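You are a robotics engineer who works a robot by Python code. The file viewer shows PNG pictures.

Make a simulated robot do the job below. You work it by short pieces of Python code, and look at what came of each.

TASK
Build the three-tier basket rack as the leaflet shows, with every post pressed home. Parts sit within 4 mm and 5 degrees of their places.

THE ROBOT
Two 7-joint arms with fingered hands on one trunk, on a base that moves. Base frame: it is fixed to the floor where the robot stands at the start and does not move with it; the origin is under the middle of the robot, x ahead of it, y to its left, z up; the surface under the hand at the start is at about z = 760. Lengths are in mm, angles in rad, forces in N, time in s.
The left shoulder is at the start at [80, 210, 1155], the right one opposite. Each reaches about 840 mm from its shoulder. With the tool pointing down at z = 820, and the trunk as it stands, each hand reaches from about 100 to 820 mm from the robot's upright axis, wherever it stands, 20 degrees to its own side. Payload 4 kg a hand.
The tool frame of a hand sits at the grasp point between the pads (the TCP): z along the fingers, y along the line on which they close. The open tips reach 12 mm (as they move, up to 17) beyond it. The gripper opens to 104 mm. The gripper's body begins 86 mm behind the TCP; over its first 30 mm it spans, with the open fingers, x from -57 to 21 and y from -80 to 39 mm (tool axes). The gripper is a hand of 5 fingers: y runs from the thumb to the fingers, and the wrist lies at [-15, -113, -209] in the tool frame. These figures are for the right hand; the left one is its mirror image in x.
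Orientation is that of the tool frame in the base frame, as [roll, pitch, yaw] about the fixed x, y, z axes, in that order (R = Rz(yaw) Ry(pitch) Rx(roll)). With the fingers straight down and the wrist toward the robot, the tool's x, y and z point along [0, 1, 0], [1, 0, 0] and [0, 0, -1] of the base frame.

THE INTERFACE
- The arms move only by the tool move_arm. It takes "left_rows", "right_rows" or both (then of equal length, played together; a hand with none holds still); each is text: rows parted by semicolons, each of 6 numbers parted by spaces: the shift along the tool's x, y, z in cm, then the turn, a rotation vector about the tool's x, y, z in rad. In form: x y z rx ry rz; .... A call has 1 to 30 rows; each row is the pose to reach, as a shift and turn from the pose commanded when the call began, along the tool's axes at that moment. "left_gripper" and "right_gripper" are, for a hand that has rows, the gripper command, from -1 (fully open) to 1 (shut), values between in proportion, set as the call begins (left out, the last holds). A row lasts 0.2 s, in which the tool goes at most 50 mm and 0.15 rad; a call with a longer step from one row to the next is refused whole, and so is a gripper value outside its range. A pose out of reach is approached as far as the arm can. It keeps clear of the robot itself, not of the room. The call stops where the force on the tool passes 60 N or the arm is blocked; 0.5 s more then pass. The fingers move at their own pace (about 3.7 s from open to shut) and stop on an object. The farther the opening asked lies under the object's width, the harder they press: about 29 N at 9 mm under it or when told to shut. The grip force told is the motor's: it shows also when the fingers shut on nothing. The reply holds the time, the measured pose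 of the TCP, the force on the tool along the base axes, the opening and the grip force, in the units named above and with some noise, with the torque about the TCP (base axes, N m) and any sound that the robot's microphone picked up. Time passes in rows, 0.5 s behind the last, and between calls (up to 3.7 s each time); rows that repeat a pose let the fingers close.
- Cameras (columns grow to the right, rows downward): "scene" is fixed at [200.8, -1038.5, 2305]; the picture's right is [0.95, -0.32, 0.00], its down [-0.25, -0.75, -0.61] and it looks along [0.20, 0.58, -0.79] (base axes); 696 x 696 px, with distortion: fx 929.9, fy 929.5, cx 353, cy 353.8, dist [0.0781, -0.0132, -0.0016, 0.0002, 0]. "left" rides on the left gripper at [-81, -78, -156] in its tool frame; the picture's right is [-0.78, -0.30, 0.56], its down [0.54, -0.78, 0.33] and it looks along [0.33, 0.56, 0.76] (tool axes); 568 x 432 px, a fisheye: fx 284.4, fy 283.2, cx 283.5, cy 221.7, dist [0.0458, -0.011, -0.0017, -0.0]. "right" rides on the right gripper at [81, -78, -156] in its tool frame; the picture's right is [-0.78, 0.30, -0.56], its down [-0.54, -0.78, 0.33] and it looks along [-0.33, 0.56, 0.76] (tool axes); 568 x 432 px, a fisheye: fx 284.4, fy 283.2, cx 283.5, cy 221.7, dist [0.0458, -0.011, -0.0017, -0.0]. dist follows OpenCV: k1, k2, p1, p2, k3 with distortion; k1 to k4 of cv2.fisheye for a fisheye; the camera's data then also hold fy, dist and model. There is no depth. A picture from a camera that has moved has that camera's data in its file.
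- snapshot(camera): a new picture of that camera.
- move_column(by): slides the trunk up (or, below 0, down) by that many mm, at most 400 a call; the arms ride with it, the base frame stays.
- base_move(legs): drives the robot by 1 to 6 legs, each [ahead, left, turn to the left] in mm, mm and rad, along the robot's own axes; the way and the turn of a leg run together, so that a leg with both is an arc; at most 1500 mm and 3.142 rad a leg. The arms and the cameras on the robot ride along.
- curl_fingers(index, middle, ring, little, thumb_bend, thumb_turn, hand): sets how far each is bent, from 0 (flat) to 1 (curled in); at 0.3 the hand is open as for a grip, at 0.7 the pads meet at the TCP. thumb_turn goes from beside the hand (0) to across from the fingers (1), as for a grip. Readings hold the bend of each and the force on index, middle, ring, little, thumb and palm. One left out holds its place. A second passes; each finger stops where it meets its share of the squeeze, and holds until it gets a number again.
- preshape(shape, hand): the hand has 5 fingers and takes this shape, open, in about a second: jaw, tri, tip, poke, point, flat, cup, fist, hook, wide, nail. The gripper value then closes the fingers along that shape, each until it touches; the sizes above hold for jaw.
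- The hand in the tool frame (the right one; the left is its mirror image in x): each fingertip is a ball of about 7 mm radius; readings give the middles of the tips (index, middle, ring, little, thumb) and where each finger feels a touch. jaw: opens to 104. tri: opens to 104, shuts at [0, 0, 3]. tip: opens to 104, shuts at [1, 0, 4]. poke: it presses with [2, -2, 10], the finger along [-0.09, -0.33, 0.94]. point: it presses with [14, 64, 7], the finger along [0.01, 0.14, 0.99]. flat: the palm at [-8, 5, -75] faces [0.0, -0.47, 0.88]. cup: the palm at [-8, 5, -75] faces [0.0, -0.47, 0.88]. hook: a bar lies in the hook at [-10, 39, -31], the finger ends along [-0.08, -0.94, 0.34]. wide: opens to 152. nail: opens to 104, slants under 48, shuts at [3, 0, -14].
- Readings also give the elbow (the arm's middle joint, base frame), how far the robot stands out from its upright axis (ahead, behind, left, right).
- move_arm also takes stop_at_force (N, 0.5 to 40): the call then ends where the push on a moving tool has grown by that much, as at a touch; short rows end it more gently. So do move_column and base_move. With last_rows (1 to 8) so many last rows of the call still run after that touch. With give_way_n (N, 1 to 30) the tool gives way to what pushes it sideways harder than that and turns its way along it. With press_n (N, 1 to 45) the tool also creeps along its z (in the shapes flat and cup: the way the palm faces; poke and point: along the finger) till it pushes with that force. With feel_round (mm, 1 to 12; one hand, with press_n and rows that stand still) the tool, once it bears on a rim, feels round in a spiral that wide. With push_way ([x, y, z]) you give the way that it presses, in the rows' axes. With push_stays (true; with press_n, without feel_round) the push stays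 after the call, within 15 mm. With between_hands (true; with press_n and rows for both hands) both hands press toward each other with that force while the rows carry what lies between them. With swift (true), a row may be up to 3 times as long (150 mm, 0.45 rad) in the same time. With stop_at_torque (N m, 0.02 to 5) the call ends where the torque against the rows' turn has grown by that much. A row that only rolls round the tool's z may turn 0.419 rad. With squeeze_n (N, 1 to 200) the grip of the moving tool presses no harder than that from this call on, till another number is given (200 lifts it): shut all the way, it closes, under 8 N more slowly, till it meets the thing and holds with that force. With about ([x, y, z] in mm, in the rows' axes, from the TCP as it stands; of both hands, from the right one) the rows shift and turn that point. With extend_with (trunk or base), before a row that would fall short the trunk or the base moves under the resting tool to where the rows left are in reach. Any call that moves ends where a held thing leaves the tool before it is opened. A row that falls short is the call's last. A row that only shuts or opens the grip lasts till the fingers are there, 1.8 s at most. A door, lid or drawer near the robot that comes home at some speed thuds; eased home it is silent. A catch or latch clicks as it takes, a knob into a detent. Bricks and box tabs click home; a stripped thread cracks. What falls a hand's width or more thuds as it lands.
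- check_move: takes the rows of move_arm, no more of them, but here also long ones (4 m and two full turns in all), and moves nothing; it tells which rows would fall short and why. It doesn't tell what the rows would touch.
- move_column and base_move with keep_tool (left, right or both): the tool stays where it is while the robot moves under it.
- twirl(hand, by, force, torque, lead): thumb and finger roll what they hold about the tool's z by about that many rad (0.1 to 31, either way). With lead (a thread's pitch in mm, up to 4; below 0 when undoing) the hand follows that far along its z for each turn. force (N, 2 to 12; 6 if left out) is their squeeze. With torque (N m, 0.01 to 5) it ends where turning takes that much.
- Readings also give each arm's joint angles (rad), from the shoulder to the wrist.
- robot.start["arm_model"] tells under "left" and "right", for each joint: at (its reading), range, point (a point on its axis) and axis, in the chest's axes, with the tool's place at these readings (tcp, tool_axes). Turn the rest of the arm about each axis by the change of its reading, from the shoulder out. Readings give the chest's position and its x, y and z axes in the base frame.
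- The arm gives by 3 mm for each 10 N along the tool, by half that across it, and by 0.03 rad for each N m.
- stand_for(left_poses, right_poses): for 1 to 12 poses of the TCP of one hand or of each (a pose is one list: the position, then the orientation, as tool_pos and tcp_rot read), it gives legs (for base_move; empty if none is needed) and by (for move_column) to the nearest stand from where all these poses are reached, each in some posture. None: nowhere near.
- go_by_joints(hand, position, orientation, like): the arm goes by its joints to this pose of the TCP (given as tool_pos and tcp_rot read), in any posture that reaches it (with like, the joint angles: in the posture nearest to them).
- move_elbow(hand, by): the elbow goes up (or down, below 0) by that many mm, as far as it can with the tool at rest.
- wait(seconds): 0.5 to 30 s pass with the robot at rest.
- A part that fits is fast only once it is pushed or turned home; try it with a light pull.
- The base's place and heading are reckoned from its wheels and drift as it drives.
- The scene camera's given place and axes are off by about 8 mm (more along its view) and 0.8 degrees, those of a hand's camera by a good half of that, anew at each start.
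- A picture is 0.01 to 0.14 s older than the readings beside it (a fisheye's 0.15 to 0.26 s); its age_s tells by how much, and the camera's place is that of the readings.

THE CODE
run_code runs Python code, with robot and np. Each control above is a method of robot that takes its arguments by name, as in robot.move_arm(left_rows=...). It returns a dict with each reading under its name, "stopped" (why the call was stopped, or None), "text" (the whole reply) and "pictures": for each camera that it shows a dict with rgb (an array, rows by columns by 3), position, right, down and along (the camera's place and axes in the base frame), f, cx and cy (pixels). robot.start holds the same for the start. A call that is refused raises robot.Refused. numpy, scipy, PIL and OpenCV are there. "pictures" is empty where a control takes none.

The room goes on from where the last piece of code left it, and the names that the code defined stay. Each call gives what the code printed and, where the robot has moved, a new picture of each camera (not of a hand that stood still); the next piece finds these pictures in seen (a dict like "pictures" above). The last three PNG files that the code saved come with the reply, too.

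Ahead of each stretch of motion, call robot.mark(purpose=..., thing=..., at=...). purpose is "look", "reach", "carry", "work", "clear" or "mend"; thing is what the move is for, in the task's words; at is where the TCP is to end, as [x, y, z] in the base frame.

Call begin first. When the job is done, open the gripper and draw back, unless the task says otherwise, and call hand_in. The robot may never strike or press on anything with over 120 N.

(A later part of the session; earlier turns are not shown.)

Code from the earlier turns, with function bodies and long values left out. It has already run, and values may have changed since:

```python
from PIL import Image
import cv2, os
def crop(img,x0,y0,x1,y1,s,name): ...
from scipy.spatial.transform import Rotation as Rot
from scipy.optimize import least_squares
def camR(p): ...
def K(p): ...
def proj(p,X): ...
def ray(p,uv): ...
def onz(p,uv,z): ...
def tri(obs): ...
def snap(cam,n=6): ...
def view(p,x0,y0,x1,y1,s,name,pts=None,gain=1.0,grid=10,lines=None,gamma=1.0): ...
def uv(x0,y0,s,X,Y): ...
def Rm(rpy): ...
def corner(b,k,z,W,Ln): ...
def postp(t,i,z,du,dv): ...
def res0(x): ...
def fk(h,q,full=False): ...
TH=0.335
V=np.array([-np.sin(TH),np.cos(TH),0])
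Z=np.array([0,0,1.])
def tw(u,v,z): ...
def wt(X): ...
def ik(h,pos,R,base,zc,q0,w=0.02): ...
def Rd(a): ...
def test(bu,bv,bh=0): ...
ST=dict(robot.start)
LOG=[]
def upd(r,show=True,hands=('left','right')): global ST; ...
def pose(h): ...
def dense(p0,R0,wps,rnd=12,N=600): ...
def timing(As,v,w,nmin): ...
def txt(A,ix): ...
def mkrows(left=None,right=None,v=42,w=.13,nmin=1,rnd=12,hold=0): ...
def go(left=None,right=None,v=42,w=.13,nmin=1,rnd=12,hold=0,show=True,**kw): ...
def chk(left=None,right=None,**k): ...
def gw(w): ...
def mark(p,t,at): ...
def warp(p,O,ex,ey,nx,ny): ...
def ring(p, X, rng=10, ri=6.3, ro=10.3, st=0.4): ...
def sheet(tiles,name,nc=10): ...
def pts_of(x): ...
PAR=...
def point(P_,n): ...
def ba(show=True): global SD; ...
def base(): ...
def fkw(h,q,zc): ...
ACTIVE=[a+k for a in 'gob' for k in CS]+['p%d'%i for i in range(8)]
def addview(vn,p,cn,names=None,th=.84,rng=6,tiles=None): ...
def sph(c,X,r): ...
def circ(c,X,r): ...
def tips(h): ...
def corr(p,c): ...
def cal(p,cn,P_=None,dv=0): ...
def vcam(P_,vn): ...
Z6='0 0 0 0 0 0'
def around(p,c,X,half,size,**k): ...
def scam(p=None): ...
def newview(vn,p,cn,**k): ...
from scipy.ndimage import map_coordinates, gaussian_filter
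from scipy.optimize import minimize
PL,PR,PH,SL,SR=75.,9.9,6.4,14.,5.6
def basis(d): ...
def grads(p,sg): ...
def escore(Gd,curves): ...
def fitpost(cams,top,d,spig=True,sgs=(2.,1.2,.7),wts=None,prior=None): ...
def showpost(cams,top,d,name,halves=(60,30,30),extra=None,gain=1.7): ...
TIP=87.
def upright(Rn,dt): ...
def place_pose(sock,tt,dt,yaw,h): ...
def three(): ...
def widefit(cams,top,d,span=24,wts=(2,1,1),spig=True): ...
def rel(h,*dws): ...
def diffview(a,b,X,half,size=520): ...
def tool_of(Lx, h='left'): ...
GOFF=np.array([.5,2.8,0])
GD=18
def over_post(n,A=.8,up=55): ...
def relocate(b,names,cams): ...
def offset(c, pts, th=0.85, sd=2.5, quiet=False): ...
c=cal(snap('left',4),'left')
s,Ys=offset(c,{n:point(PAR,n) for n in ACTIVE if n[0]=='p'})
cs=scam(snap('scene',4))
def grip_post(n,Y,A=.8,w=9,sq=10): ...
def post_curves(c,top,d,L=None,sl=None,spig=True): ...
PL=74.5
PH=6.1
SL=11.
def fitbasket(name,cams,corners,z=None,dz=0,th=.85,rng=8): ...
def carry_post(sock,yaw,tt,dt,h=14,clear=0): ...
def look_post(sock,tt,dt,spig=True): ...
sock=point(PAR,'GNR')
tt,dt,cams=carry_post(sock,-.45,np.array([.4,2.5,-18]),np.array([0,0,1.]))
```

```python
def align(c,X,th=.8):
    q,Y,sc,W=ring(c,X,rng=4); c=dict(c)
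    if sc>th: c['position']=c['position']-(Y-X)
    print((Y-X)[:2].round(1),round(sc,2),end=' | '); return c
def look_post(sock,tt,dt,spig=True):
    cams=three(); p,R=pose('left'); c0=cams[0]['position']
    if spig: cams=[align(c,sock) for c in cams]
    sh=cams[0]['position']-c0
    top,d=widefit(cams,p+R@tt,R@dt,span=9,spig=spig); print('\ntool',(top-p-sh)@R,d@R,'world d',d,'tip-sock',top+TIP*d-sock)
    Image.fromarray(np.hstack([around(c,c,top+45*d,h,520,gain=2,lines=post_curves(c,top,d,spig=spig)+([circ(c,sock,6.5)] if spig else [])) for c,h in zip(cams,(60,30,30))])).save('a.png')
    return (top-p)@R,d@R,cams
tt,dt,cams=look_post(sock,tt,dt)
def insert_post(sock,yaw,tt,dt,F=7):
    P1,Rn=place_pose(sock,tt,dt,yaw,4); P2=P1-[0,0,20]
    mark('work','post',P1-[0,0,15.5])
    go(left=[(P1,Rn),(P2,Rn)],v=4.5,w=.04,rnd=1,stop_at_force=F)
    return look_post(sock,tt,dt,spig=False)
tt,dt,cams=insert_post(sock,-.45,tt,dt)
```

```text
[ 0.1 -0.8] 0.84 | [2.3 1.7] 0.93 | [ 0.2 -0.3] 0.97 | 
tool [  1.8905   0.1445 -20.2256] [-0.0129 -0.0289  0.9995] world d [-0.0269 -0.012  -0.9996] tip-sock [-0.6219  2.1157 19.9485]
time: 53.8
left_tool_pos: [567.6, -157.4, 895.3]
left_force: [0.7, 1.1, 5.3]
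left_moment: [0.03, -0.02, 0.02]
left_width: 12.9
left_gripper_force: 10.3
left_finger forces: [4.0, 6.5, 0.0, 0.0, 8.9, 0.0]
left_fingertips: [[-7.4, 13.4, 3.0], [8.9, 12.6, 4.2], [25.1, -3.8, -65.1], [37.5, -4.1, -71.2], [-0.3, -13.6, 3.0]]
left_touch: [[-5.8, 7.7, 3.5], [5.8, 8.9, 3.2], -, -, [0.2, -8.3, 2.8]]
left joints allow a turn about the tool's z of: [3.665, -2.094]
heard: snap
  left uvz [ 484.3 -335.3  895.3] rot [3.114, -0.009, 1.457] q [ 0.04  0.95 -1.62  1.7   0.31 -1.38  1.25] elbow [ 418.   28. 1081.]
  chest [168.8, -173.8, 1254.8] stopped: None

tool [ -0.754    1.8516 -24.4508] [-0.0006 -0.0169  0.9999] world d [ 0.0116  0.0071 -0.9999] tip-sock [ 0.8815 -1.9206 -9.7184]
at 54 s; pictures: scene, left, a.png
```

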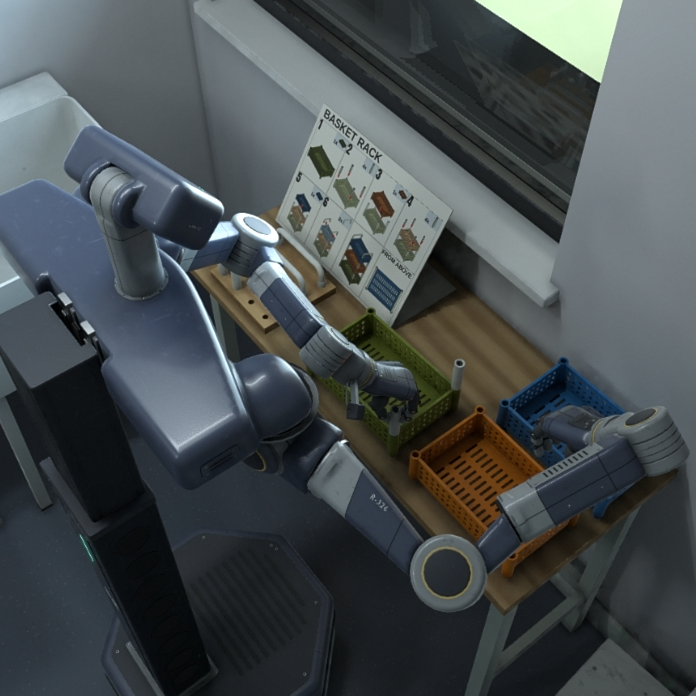

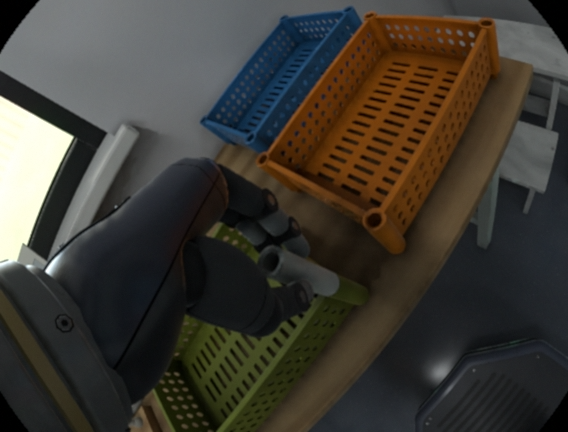

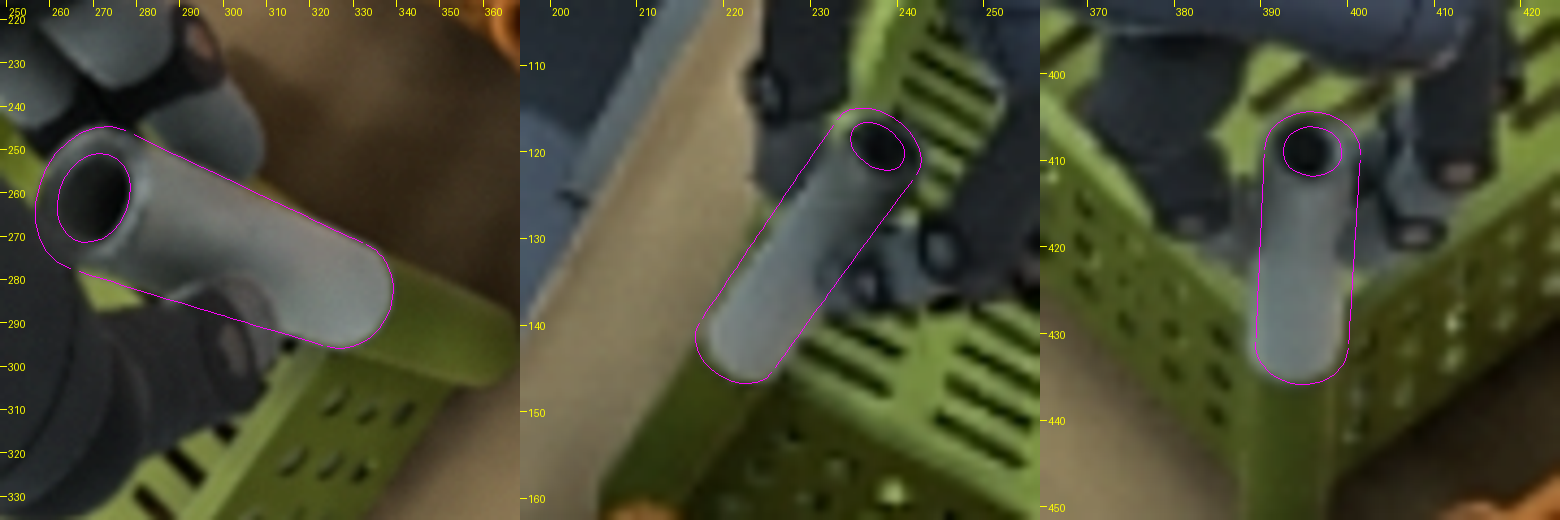

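```python
PR=9.6;PH=5.9
def pull_check(sock,up=7):
    a=scam(snap('scene',3)); ar=cal(snap('right',3),'right'); p0,_=pose('left')
    mark('work','post',p0+[0,0,up-2])
    r=upd(robot.move_arm(left_rows=rel('left',(0,0,up/2),(0,0,up),(0,0,up),(0,0,up))),show=False)
    b=scam(snap('scene',3)); br=cal(snap('right',3),'right')
    print('pull: rose',(pose('left')[0]-p0).round(1),'mean force',r.get('left_mean force'),[l for l in r['text'].split('\n') if 'heard' in l])
    Image.fromarray(np.hstack([diffview(ar,br,sock,40,500),diffview(a,b,sock,40,500)])).save('b.png')
    return r['left_mean force'][2]
def release(dn=2):
    p,R=pose('left'); mark('clear','post',p+[0,0,55])
    r=upd(robot.move_arm(left_rows=rel('left',(0,0,-dn),(0,0,-dn),(0,0,-dn)),left_gripper=gw(38)),show=False); print('open',r['left_width'],r['left_finger forces'],[l for l in r['text'].split('\n') if 'heard' in l])
def over_post(n,A=.8,up=55):
    X=point(PAR,n); p,R=pose('left'); H=X-Rd(A)@GOFF+[0,0,22]
    mark('reach','post',H-[0,0,22+GD])
    zt=max(p[2]+up,935)
    go(left=[(p+[0,0,32],R),(np.r_[p[:2],zt]+V*5,None),(np.r_[H[:2],max(zt-35,915)]-V*25,None),(H,Rd(A))],rnd=10,show=False); print('over',n,pose('left')[0]-H,ST['stopped'],ST['left_joint angles'])
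    c=cal(snap('left',4),'left'); s,Ys=offset(c,{m:point(PAR,m) for m in ACTIVE if m[0]=='p'})
    return Ys[n]
f=pull_check(sock)
if f<-.5:
    release(); Y=over_post('p1')
```

```text
pull: rose [ 0.  -0.7  5.2] mean force [0.59, 0.52, -0.93] []
open 35.0 [0.0, 0.0, 0.0, 0.0, 0.0, 0.0] []
over p1 [ 2.2787  0.8522 -0.1797] None [1.7, 1.108, -2.033, 1.981, 0.298, -1.213, 1.421]
offset [-0.26 -2.31  0.1 ] [('p0', [-0.4, -2.5]), ('p1', [-0.2, -2.2]), ('p5', [-0.2, -2.1]), ('p6', [-0.2, -2.2]), ('p7', [-0.3, -2.3])] res [-0.2 -0.7  0.   0.2  0.2  0.2 -0.   0.3 -0.1 -0.2]
at 60 s; pictures: scene, left, b.png
```

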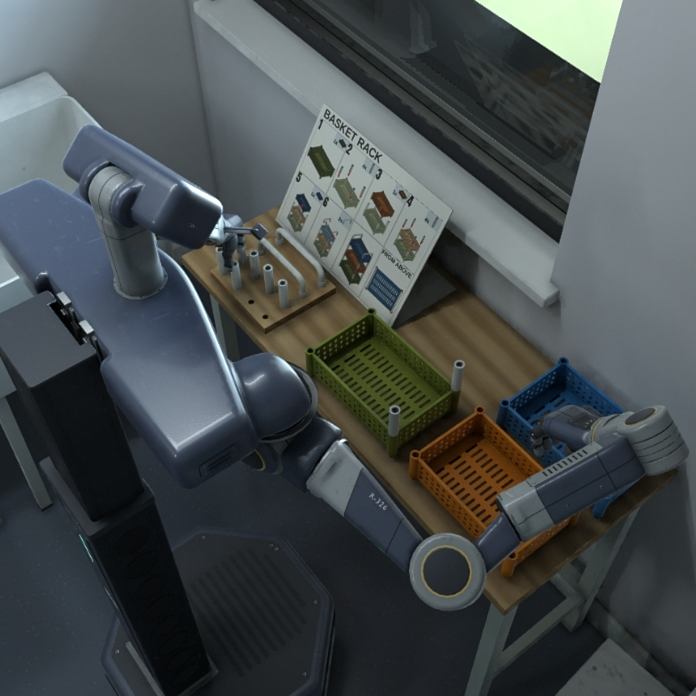

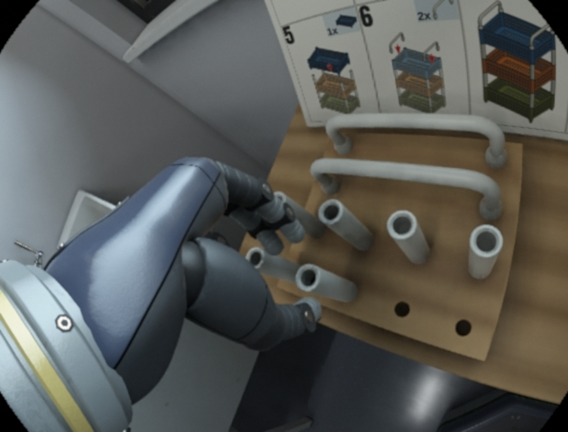

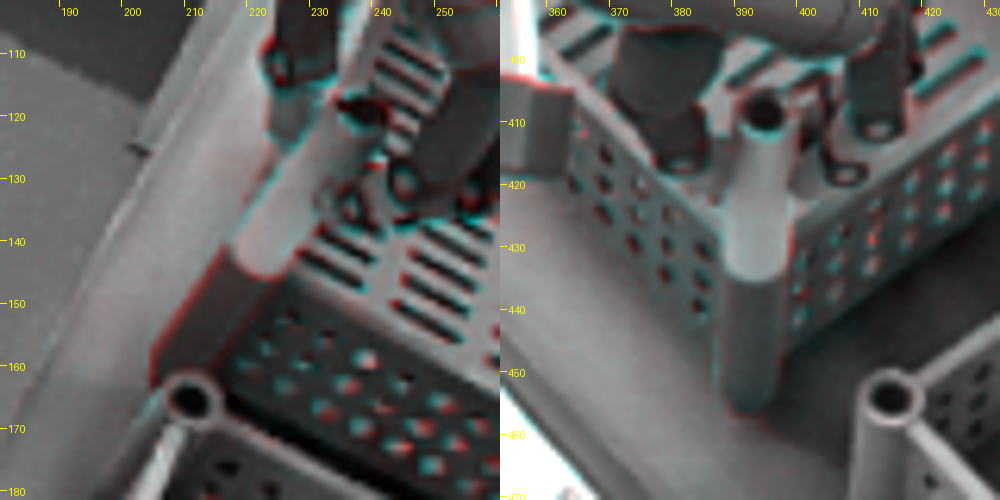

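```python
def fitbasket(name,cams,corners,th=.85,rng=8):
    # corners: dict corner -> height of the visible hole over the basket's top
    b=np.array(PAR[name],float); O=[]
    for c in cams:
        for k,dz in corners.items():
            X=point(PAR,name+k)+[0,0,dz]; q=proj(c,X)[0]
            if not(6<q[0]<c['rgb'].shape[1]-6 and 6<q[1]<c['rgb'].shape[0]-6): continue
            q,Y,sc,W=ring(c,X,rng=rng)
            if sc>th: O.append((c,k,q,dz))
    def f(x):
        P_=dict(PAR); P_[name]=np.r_[x,b[3:]]
        return np.r_[np.concatenate([(proj(c,point(P_,name+k)+[0,0,dz])[0]-q)/((.2 if c['model']!='fisheye' else .7)+(.8 if dz else 0)) for c,k,q,dz in O]),(x-b[:3])/[5,5,.02]]
    s=least_squares(f,b[:3],x_scale=[1,1,.01],loss='soft_l1',f_scale=2); PAR[name]=np.r_[s.x,b[3:]]
    print(name,PAR[name].round(3),'moved',(s.x-b[:3]).round(3),[(c['model'][0],k,(onz(c,q,point(PAR,name+k)[2]+dz)[0]-point(PAR,name+k))[:2].round(1).tolist()) for c,k,q,dz in O])
def two(): return [scam(snap('scene',4)),cal(snap('right',4),'right')]
fitbasket('G',two(),dict(FL=0,NL=0,NR=75,FR=75))
tt,dt=grip_post('p1',Y)
if ST['left_gripper_force']>4 and abs(dt[2])>.995:
    sock=point(PAR,'GFL'); tt,dt,cams=carry_post(sock,0,tt,dt)
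```

```text
G [593.95  -10.984   0.384] moved [-0.643 -0.837 -0.01 ] [('r', 'FL', [-0.4, -0.2]), ('r', 'NL', [0.3, 0.3]), ('r', 'NR', [-0.2, -0.8]), ('r', 'FR', [-0.3, -0.8]), ('f', 'FL', [0.9, -1.8]), ('f', 'NR', [1.0, -1.7]), ('f', 'FR', [0.9, -1.3])]
before [  1.0729   2.3663 -21.4083] [0.0047 0.0113 0.9999] [0.0, 0.0, 0.1] [0.1, 0.1, 0.0, 0.0, 0.0, 0.0]
time: 63.6
left_tool_pos: [382.9, 333.6, 832.8]
left_force: [-0.4, 0.8, 0.6]
left_mean force: [0.12, 0.3, 0.21]
left_moment: [0.04, -0.02, 0.02]
left_width: 13.4
left_gripper_force: 10.0
left_finger forces: [4.2, 5.1, 0.0, 0.0, 8.0, 0.1]
left_fingertips: [[-8.0, 12.3, 4.1], [8.7, 12.4, 3.2], [24.1, -6.9, -63.1], [36.5, -7.4, -68.0], [0.2, -14.7, 3.1]]
left_touch: [[-5.3, 7.2, 3.5], [6.5, 10.3, 4.5], -, -, [0.8, -9.5, 1.8]]
left joints allow a turn about the tool's z of: [6.283, -1.222]
  left uvz [471.3 189.2 832.8] rot [-3.136, -0.004, 2.704] q [ 1.7   1.04 -2.12  1.89  0.21 -1.15  1.46] elbow [ 122.  256. 1112.]
  chest [167.1, -171.5, 1255.0] stopped: None
after [  2.3494  -2.2458 -20.7747] [-0.0077  0.0568  0.9984]
time: 66.8
left_tool_pos: [623.0, 131.4, 926.0]
left_force: [-0.3, 0.6, 0.7]
left_moment: [0.03, 0.03, 0.02]
left_width: 13.5
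left_gripper_force: 9.9
left_finger forces: [4.0, 5.2, 0.0, 0.0, 8.3, 0.0]
left_fingertips: [[-8.0, 12.3, 4.1], [8.7, 12.4, 3.2], [25.3, -5.0, -65.7], [37.3, -5.7, -70.1], [0.5, -14.2, 2.0]]
left_touch: [[-5.2, 8.0, 4.2], [5.8, 8.9, 3.5], -, -, [-0.3, -8.8, 2.0]]
left joints allow a turn about the tool's z of: [2.967, -2.618]
  left uvz [631.6 -80.7 926. ] rot [-3.088, -0.011, 1.913] q [ 0.7   1.23 -1.69  1.67  0.69 -1.2   1.12] elbow [ 381.  195. 1159.]
  chest [169.8, -172.2, 1255.8] stopped: None
[-2.  -3.3] 0.66 | [ 0.8 -1.9] 0.84 | [-0.4 -0.1] 0.94 | 
tool [  5.6366   2.2253 -13.806 ] [-0.0262  0.0043  0.9996] world d [-0.0413 -0.0309 -0.9987] tip-sock [-0.8334  0.3063 10.3327]
at 67 s; pictures: scene, left, a.png
```

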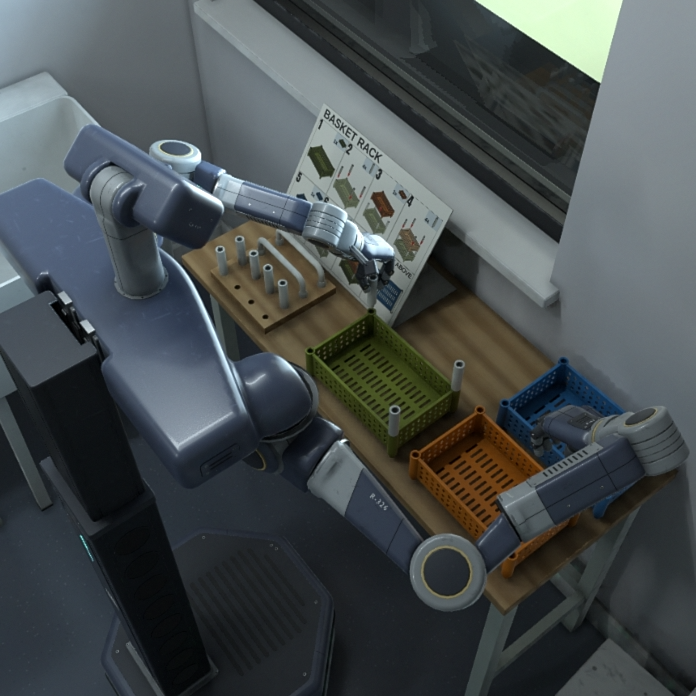

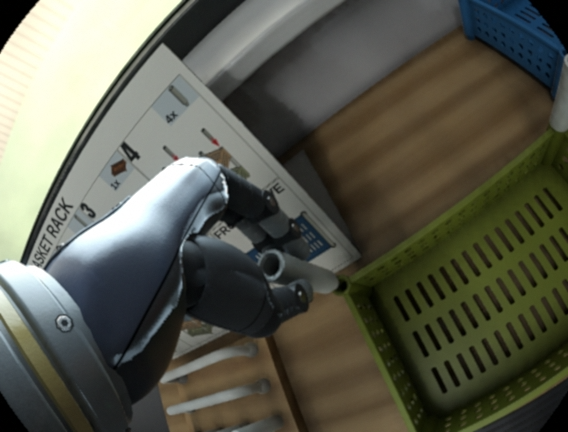

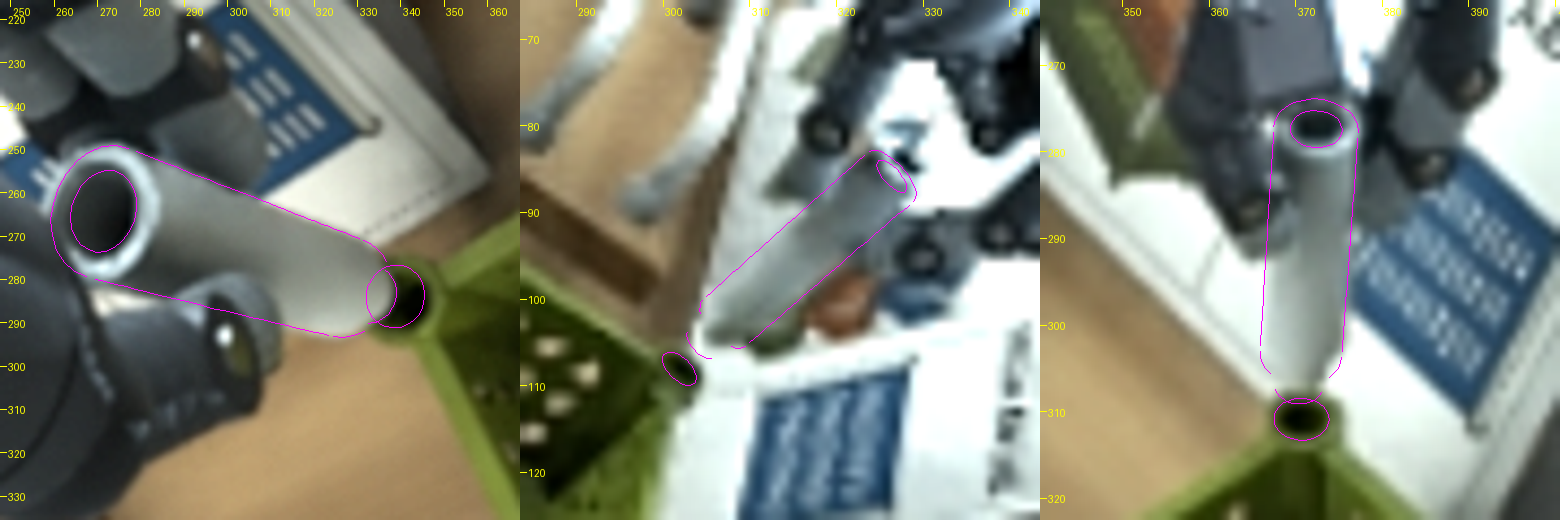

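```python
print(ST['left_touch'])
def gripc():
    T_=np.array(ST['left_fingertips']); a,b,c=T_[0,:2],T_[1,:2],T_[4,:2]
    A_=2*np.array([b-a,c-a]); return np.r_[np.linalg.solve(A_,[b@b-a@a,c@c-a@a]),3.]
def inhand(c,tt,dt,spig=True,w=.02):
    p,R=pose('left'); gc=p+R@gripc()
    vd=gc-c['position']; vd[2]=0; vd/=np.linalg.norm(vd)
    pr=lambda t,d: w*((t+((gc-t)@d)*d-gc)@vd)**2
    t,d=fitpost([c],p+R@tt,R@dt,spig=spig,prior=pr,sgs=(1.5,1.,.7)); return (t-p)@R,d@R,escore(grads(c,.7),post_curves(c,t,d,spig=spig))
c=cal(snap('left',6),'left'); print(gripc())
for PR in (9.2,9.5,9.8):
    for PL in (72.5,74.5):
        TIP=PL+12; a,b,s=inhand(c,np.array([2,-1.5,-20.]),np.array([-.02,.01,1])); print(PR,PL,a,b,round(s,4),'tip',a+TIP*b,'grip',a+(3-a[2])*b)
PR,PL,TIP=9.6,74.5,87
# length of the standing posts from the scene camera
cs=scam(snap('scene',6))
for k in ('NR','FR'):
    X=point(PAR,'G'+k); Gd=grads(cs,.6); best=max((escore(Gd,post_curves(cs,X+[dx,dy,L_],-Z,L=L_,spig=False)),dx,dy,L_) for L_ in np.arange(70,80,.5) for dx in np.arange(-2,2.1,.5) for dy in np.arange(-2,2.1,.5)); print(k,best)
```

```text
[[-5.2, 8.0, 4.2], [5.8, 8.9, 3.5], None, None, [-0.3, -8.8, 2.0]]
[0.4216 0.3881 3.    ]
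9.2 72.5 [  2.0312  -1.4148 -19.8842] [-0.014   0.0154  0.9998] 0.984 tip [ 0.8509 -0.1117 64.5975] grip [ 1.7115 -1.0619  2.995 ]
9.2 74.5 [  1.7647  -1.5875 -20.4758] [-0.005   0.0233  0.9997] 0.9803 tip [ 1.3327  0.4282 65.9997] grip [ 1.6474 -1.0405  2.9933]
9.5 72.5 [  2.1493  -1.3957 -19.88  ] [-0.0146  0.0157  0.9998] 0.9819 tip [ 0.9153 -0.073  64.6006] grip [ 1.8152 -1.0375  2.9948]
9.5 74.5 [  1.9853  -1.6133 -20.2395] [-0.006   0.0244  0.9997] 0.9801 tip [ 1.4652  0.5002 66.2332] grip [ 1.8456 -1.0455  2.9926]
9.8 72.5 [  2.3581  -1.5468 -19.6432] [-0.0151  0.0167  0.9997] 0.9646 tip [ 1.0801 -0.1395 64.8354] grip [ 2.0156 -1.1697  2.9943]
9.8 74.5 [  2.1245  -1.8185 -20.9826] [-0.0069  0.0244  0.9997] 0.9652 tip [ 1.5301  0.2928 65.4896] grip [ 1.9597 -1.2331  2.9923]
NR (np.float64(1.3005121780641842), np.float64(0.0), np.float64(0.0), np.float64(74.5))
FR (np.float64(1.1848151853590718), np.float64(0.0), np.float64(0.0), np.float64(74.5))
at 67 s; pictures: none, as the robot has not moved
```

```python
PR,PL,TIP,PH=9.4,74.5,86.5,5.9
def look_post(sock,tt,dt,spig=True):
    cams=three(); p,R=pose('left')
    if spig: cams=[cams[0]]+[align(c,sock) for c in cams[1:]]
    tt,dt,sc=inhand(cams[0],tt,dt,spig); top,d=p+R@tt,R@dt
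    hull=cv2.convexHull(np.vstack(post_curves(cams[0],top,d)).astype(np.float32))
    def sockscore(G_,s):
        q=circ(cams[0],sock-s,6.3); m=np.array([cv2.pointPolygonTest(hull,(float(a),float(b)),True)<-1.5 for a,b in q0_])
        if m.sum()<8: return 0
        Tn=np.gradient(q,axis=0); Tn/=np.linalg.norm(Tn,axis=1)[:,None]; N=np.c_[-Tn[:,1],Tn[:,0]]; N*=np.sign(((q-q.mean(0))*N).sum(1))[:,None]
        g=np.array([map_coordinates(sum(G_[a])/3,[q[m,1],q[m,0]],order=1) for a in range(2)]).T
        return np.sqrt(np.maximum((g*N[m]).sum(1),0)+.02).mean()*m.mean()
    q0_=circ(cams[0],sock,6.3); s=np.zeros(3)
    for sg in (1.3,.7):
        Gs=[grads(c,sg) for c in cams]; Gs[0]=[[sum(Gs[0][a])] for a in range(2)]
        f=lambda s:-sum(escore(G_,post_curves(c,top+s,d,spig=spig)) for c,G_ in zip(cams[1:],Gs[1:]))-(sockscore(Gs[0],s) if spig else 0)+.004*s@s
        s=minimize(f,s,method='Nelder-Mead',options=dict(initial_simplex=np.vstack([s,s+np.eye(3)]),xatol=.05,fatol=1e-5)).x
    print('\ntool',tt,dt,'hand off',s.round(1),'world d',d,'tip-sock',(top+s+TIP*d-sock).round(1))
    Image.fromarray(np.hstack([around(c,c,top+45*d,h,520,gain=2,lines=post_curves(c,top+s*k,d,spig=spig)+([circ(c,sock-s*(1-k),6.3)] if spig else [])) for c,h,k in zip(cams,(60,30,30),(0,1,1))])).save('a.png')
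    return tt,dt,s
def insert_post(sock,yaw,tt,dt,s,F=7):
    P1,Rn=place_pose(sock-s,tt,dt,yaw,4); P2=P1-[0,0,20]
    mark('work','post',P1-[0,0,16])
    r=go(left=[(P1,Rn),(P2,Rn)],v=4.5,w=.04,rnd=1,stop_at_force=F,show=False)
    p,R=pose('left'); print('insert: tip depth',(p+R@(tt+TIP*dt)+s-sock).round(1),'force',r['left_force'],r['stopped'],[l for l in r['text'].split('\n') if 'heard' in l])
    return 'snap' in r['text']
tt,dt,s=look_post(sock,np.array([2,-1.5,-20.]),np.array([-.01,.02,1]))
```

```text
[ 0.8 -1.9] 0.84 | [-0.4 -0.1] 0.94 | 
tool [  1.9064  -1.6812 -20.4076] [-0.0059  0.0243  0.9997] hand off [1.3 0.2 1.2] world d [-0.0293 -0.005  -0.9996] tip-sock [-0.5 -2.  18.7]
at 67 s; pictures: a.png
```

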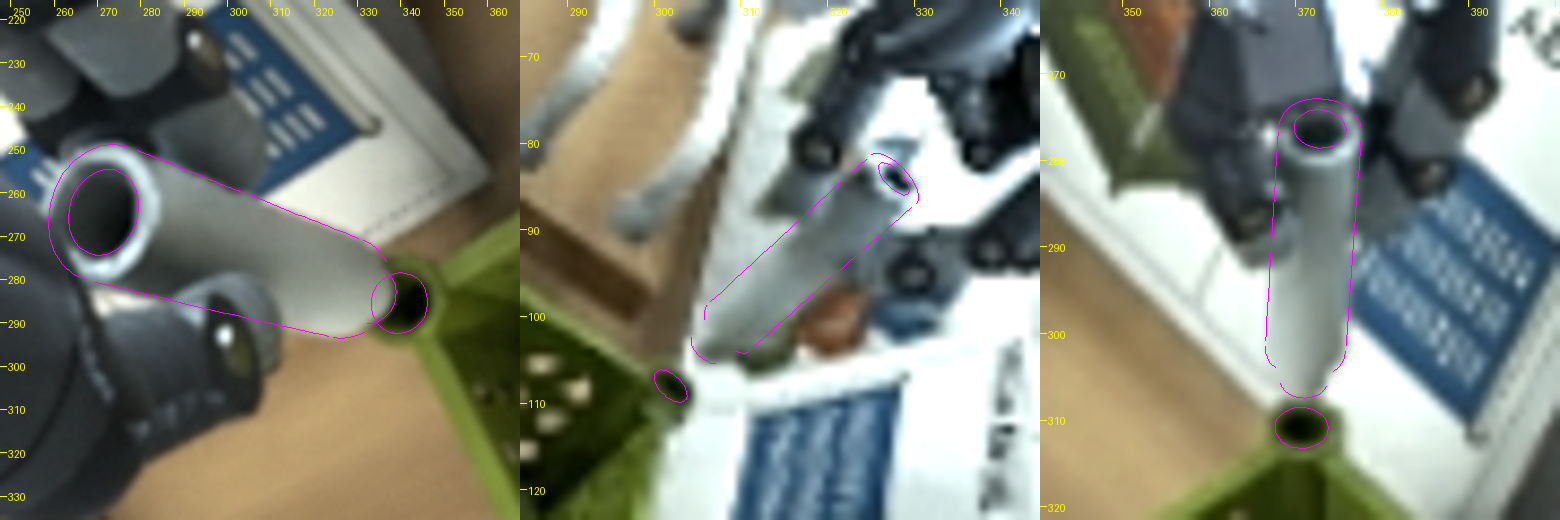

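```python
ok=insert_post(sock,0,tt,dt,s)
if ok and pull_check(sock)<-.5:
    GOFF=np.array([.5,1.2,0])
    release(); Y=over_post('p0')
    fitbasket('G',two(),dict(FL=74.5,NL=0,NR=74.5,FR=74.5))
else: look_post(sock,tt,dt,spig=False)
```

```text
insert: tip depth [ -0.8  -0.1 -10.2] force [0.0, -1.1, 1.4] stopped in row 11 (left hand): the force on the tool changed by as much as was asked; the commanded pose now lies on the row's line, as far along as the tool got ['heard: snap']
pull: rose [-0.7  2.3  5.4] mean force [0.03, -0.2, -1.41] []
open 38.3 [0.0, 0.0, 0.0, 0.0, 0.0, 0.1] []
over p0 [-1.9245  0.2356  0.2203] None [1.778, 1.176, -1.991, 1.885, 0.41, -1.063, 1.288]
offset [ 1.36 -1.27 -0.59] [('p0', [1.7, -1.7]), ('p4', [1.7, -1.3]), ('p5', [1.1, -1.4]), ('p6', [1.0, -1.5])] res [-0.7  0.4  0.3  1.7  0.6 -0.4 -0.3 -1.1]
G [595.235  -7.209   0.394] moved [1.285 3.775 0.01 ] [('r', 'FL', [-0.4, -0.3]), ('r', 'NL', [0.0, 0.0]), ('r', 'NR', [0.2, -0.5]), ('r', 'FR', [-0.1, -0.1]), ('f', 'FL', [-0.4, 2.3]), ('f', 'NR', [0.2, 0.6]), ('f', 'FR', [0.6, 1.6])]
at 75 s; pictures: scene, left, b.png
```

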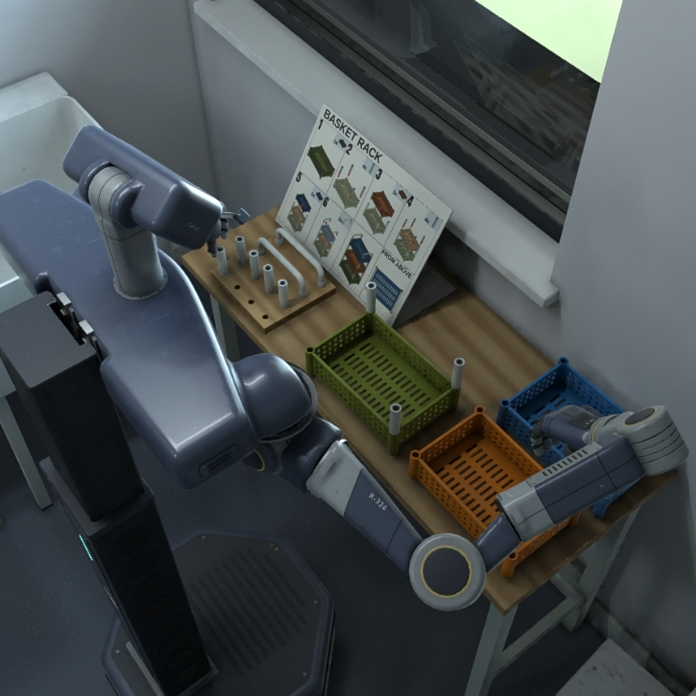

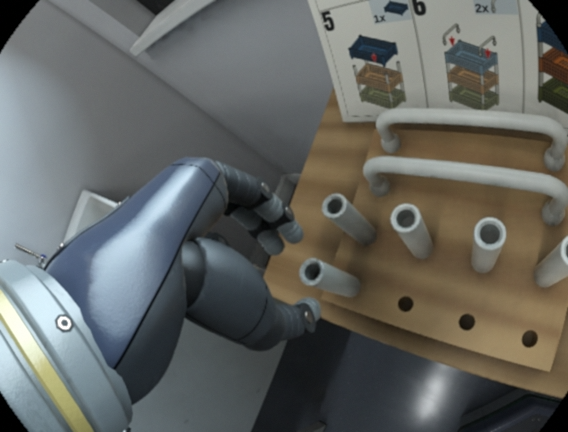

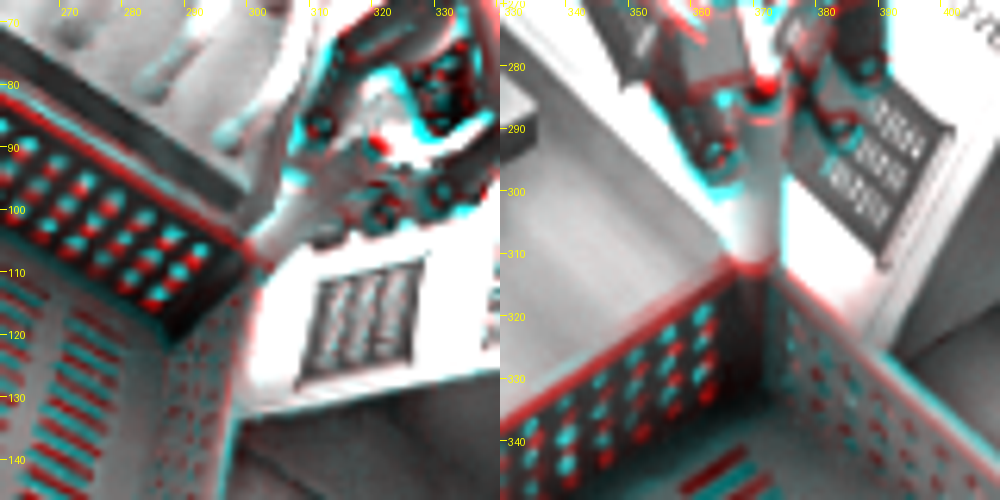

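```python
def grip_post(n,Y,A=.8,w=9,sq=10):
    H=Y-Rd(A)@GOFF
    mark('reach','post',H-[0,0,GD])
    go(left=[(H+[0,0,12],Rd(A)),(H-[0,0,GD],Rd(A))],rnd=3,v=14,show=False)
    p,R=pose('left'); print('down',(Y-p)@R,ST['left_force'],ST['left_finger forces'])
    r=upd(robot.move_arm(left_rows=';'.join([Z6]*3),left_gripper=gw(w),squeeze_n=sq),show=False); print('grip',r['left_width'],r['left_gripper_force'],r['left_finger forces'],r['left_fingertips'])
    p,R=pose('left'); c=cal(snap('left',3),'left'); tt,dt,sc=inhand(c,np.r_[gripc()[:2],((Y-p)@R)[2]-1],np.array([0,0,1.]),spig=False); print('in hand',tt,dt)
    ACTIVE.remove(n); return tt,dt
tt,dt=grip_post('p0',Y)
if ST['left_gripper_force']>4 and abs(dt[2])>.995:
    sock=point(PAR,'GNL'); tt,dt,s=carry_post(sock,0,tt,dt,h=17)
```

```text
down [ -0.5262   1.7955 -17.4844] [0.5, 0.2, 0.3] [0.2, 0.1, 0.0, 0.0, 0.0, 0.1]
grip 17.0 7.2 [2.2, 2.7, 0.0, 0.1, 4.9, 0.0] [[-7.8, 13.1, 3.0], [9.8, 13.0, 2.6], [24.5, -6.5, -62.4], [35.6, -7.4, -67.8], [-0.1, -15.0, 1.6]]
in hand [  0.3935   0.6602 -20.1431] [ 0.0025 -0.0043  1.    ]
time: 81.6
left_tool_pos: [473.6, 76.2, 926.6]
left_force: [0.1, 0.2, 0.3]
left_moment: [0.01, 0.03, -0.03]
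left_width: 14.0
left_gripper_force: 10.0
left_finger forces: [3.3, 5.0, 0.1, 0.0, 8.5, 0.0]
left_fingertips: [[-8.4, 12.2, 2.6], [8.3, 11.6, 4.4], [25.5, -4.0, -65.5], [37.1, -6.1, -71.4], [0.5, -14.9, 1.7]]
left_touch: [[-5.9, 6.6, 3.6], [5.7, 7.8, 4.5], -, -, [1.0, -9.0, 2.6]]
left joints allow a turn about the tool's z of: [0.873, -0.524]
  left uvz [472.3 -83.7 926.6] rot [3.137, 0.006, 1.905] q [ 0.99  1.06 -1.99  2.25  0.28 -1.45  1.37] elbow [ 303.  227. 1113.]
  chest [167.8, -172.6, 1254.6] stopped: None
[1.9 0.1] 0.79 | [0.3 0.1] 0.96 | 
tool [  1.0987  -1.5149 -20.7436] [ 0.0028 -0.0121  0.9999] hand off [-0.2 -0.5 -0.2] world d [-0.006  -0.0055 -1.    ] tip-sock [-2.7 -1.5 18.1]
at 82 s; pictures: scene, left, a.png
```

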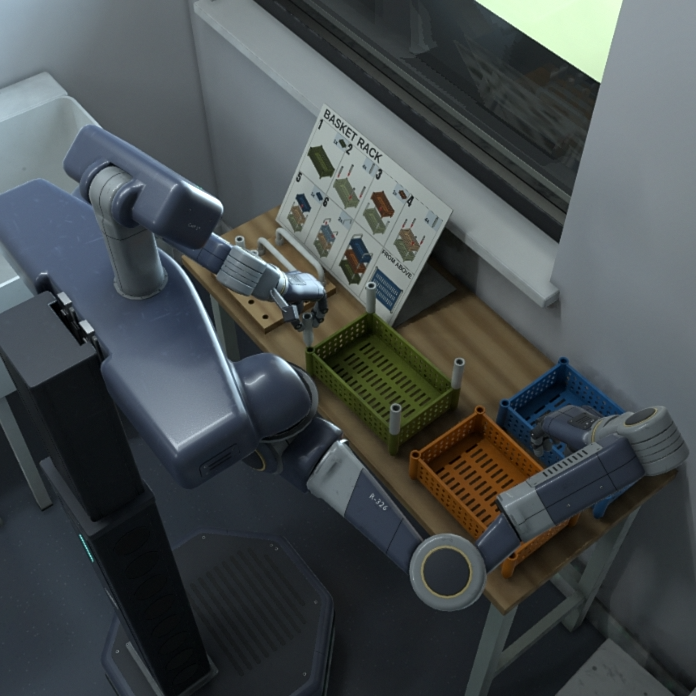

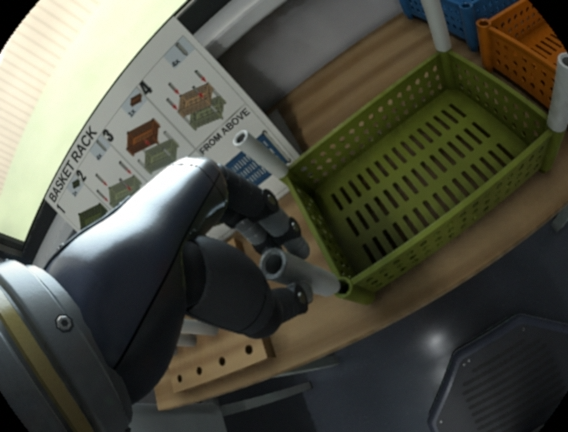

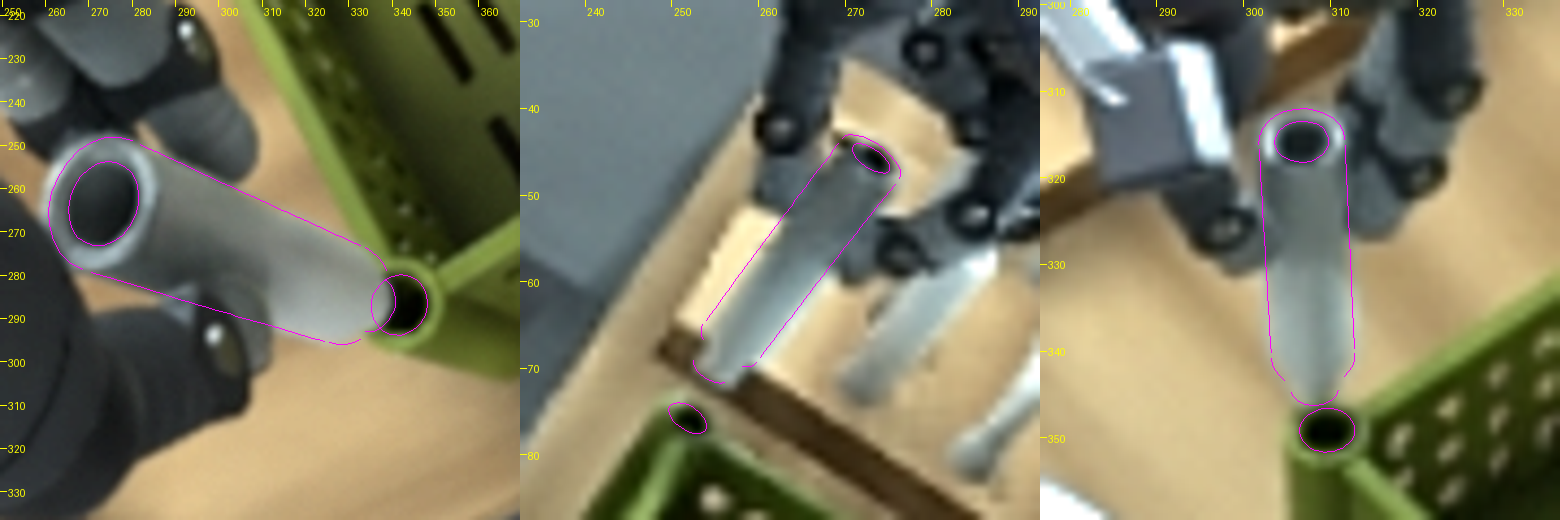

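```python
ok=insert_post(sock,0,tt,dt,s)
if ok and pull_check(sock,up=5 if ST['left_force'][2]<3 else 7)<-.5:
    release()
    fitbasket('G',two(),dict(FL=74.5,NL=74.5,NR=74.5,FR=74.5))
else: look_post(sock,tt,dt,spig=False)
cr=cal(snap('right',6),'right'); cs=scam(snap('scene',6))
view(cr,140,150,310,345,5,'a.png',gain=2)
X=point(PAR,'oNR'); 
Image.fromarray(np.hstack([around(cs,cs,X-[0,0,40],24,600,gain=1.6),around(cs,cs,X-[0,0,40],24,600,gain=1.6,lines=[circ(cs,X,9.6),circ(cs,X-[0,0,70],9.6),circ(cs,X-[0,0,82],5)])])).save('c.png')
print(PAR['o'],wt(np.r_[PAR['o'][:2],0]),PAR['G'],wt(np.r_[PAR['G'][:2],0]))
```

```text
insert: tip depth [ -0.6   0.4 -10. ] force [0.0, 0.6, 2.4] stopped in row 11 (left hand): the force on the tool changed by as much as was asked; the commanded pose now lies on the row's line, as far along as the tool got ['heard: snap']
pull: rose [ 1.3 -0.8  3.1] mean force [0.36, -0.13, -1.31] []
open 35.8 [0.0, 0.1, 0.1, 0.0, 0.0, 0.1] []
G [596.627  -6.799   0.387] moved [ 1.392  0.41  -0.007] [('r', 'FL', [-0.1, -0.1]), ('r', 'NL', [0.3, 0.2]), ('r', 'NR', [-0.4, -0.2]), ('r', 'FR', [-0.3, -0.1]), ('f', 'NL', [0.4, 1.1]), ('f', 'NR', [0.7, 0.1]), ('f', 'FR', [0.6, 0.2])]
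[ 706.9733 -303.5871    0.3539] [ 567.8628 -519.1418    0.    ] [596.6268  -6.7994   0.3865] [ 561.2251 -202.5739    0.    ]
at 86 s; pictures: scene, left, b.png, a.png, c.png
```

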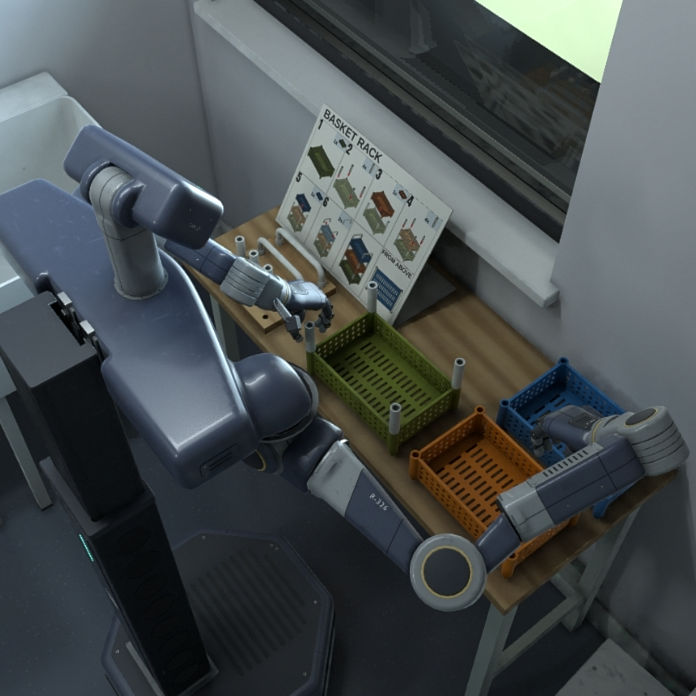

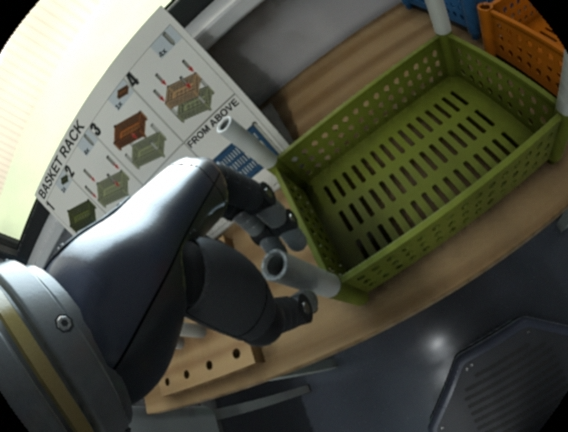

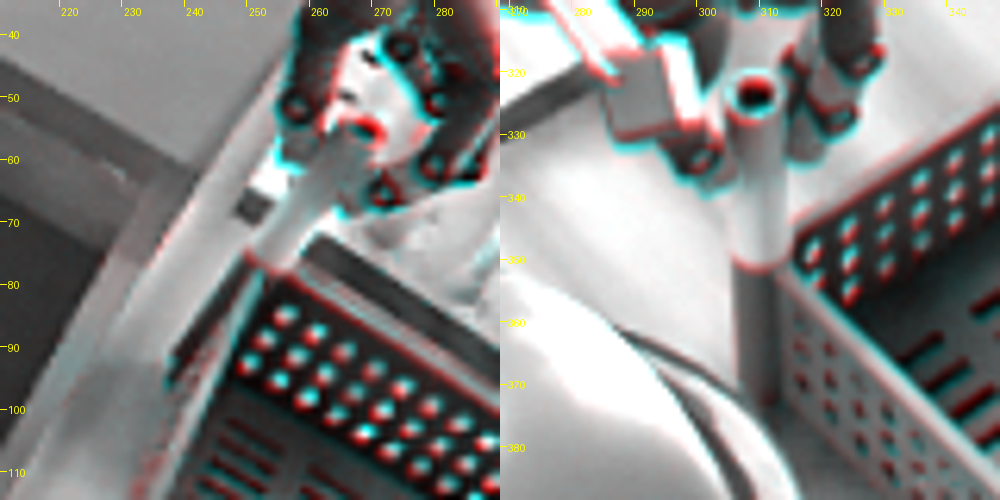

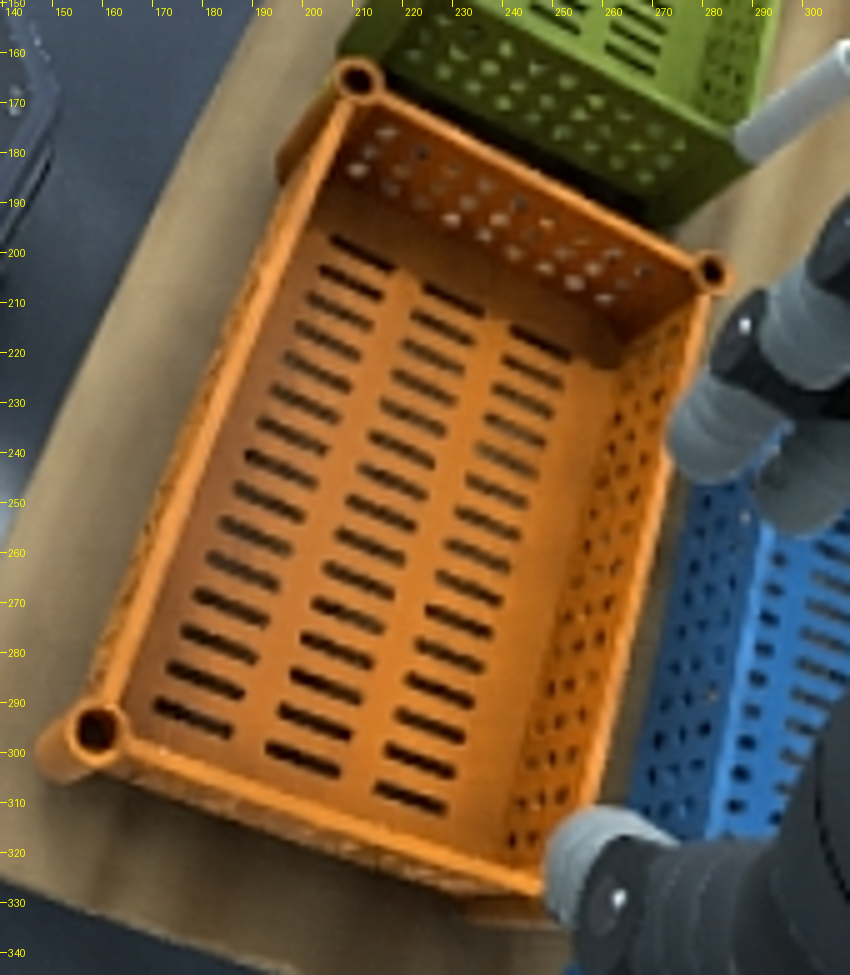

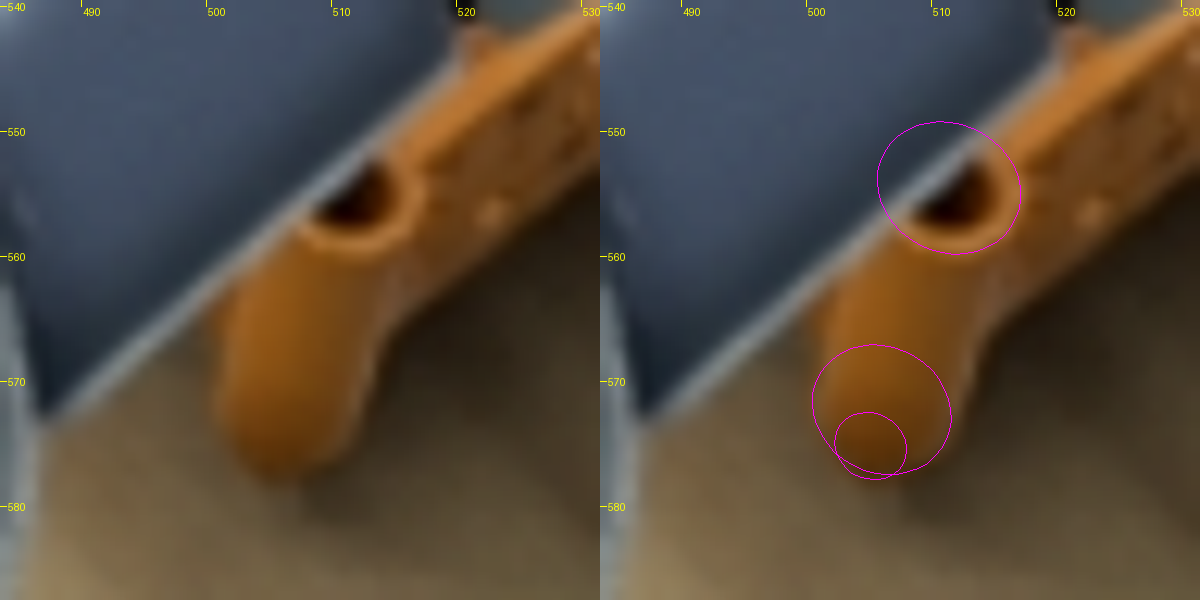

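```python
import re, json
def cmdR(h):
    def tip(row):
        t=robot.check_move(**{h+'_rows':row})['text']; l=[x for x in t.split('\n') if x.startswith(h+' fingertips')][0]; return np.mean(json.loads(l[l.index('[['):]),0)
    ex=tip('150 0 0 0 0 0')-tip('-150 0 0 0 0 0'); ey=tip('0 150 0 0 0 0')-tip('0 -150 0 0 0 0')
    M=np.array([ex/3000,ey/3000,np.cross(ex,ey)/9e6]).T; u,s_,vt=np.linalg.svd(M); return u@vt
import time
for h in ('left','right'):
    t0=time.time(); Rc_=cmdR(h); print(h,Rot.from_matrix(Rc_@pose(h)[1].T).as_rotvec(),time.time()-t0)
def mkrows(left=None,right=None,v=42,w=.13,nmin=1,rnd=12,hold=0):
    D={}
    for h,wp in (('left',left),('right',right)):
        if wp is None: continue
        p,R=pose(h); A=dense(p,R,wp,rnd)
        if np.abs(A[:,:3]).max()>80:
            M=R.T@cmdR(h)
            if np.linalg.norm(Rot.from_matrix(M).as_rotvec())<.04: A=np.c_[A[:,:3]@M,A[:,3:]@M]
        D[h]=A
    ix=timing(list(D.values()),v,w,nmin); out={}
    for h,A in D.items():
        t=txt(A,ix); out[h+'_rows']='; '.join(t+[t[-1]]*hold)
    return out
def walls(name):
    b=PAR[name]; a=b[2]-TH
    return {'left':((point(PAR,name+'FL')+point(PAR,name+'NL'))/2,Rd(a-np.pi/2)),'right':((point(PAR,name+'FR')+point(PAR,name+'NR'))/2,Rd(a+np.pi/2))}
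W_=walls('o'); p,R=pose('left'); pr,Rr=pose('right')
HL,HR=W_['left'][0]+[0,0,30],W_['right'][0]+[0,0,30]
lw=[(p+[0,0,36],R),(np.r_[p[:2],965],None),(np.r_[HL[:2],965],W_['left'][1]),(HL,W_['left'][1])]
rw=[(HR+[0,0,60],None),(HR,W_['right'][1])]
chk(left=lw,right=rw)
chk(left=lw+[(HL-[0,0,48],W_['left'][1])],right=rw+[(HR-[0,0,48],W_['right'][1])])
```

```text
left [-0.001   0.0033  0.0004] 2.789738178253174
right [-0.0003 -0.0018 -0.0002] 1.9515869617462158
every row is in reach
left fingertips at the last pose, as now bent (base frame): [[664.0, -212.0, 868.0], [680.0, -207.0, 867.0], [685.0, -172.0, 932.0], [694.0, -166.0, 938.0], [654.0, -161.0, 868.0]]
right fingertips at the last pose, as now bent (base frame): [[733.0, -391.0, 869.0], [749.0, -385.0, 869.0], [763.0, -378.0, 873.0], [778.0, -372.0, 885.0], [761.0, -450.0, 870.0]]
every row is in reach
left fingertips at the last pose, as now bent (base frame): [[664.0, -212.0, 820.0], [680.0, -207.0, 819.0], [685.0, -172.0, 884.0], [694.0, -166.0, 890.0], [654.0, -161.0, 820.0]]
right fingertips at the last pose, as now bent (base frame): [[733.0, -391.0, 821.0], [749.0, -385.0, 821.0], [763.0, -378.0, 825.0], [778.0, -372.0, 837.0], [761.0, -450.0, 822.0]]
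at 86 s; pictures: scene
```

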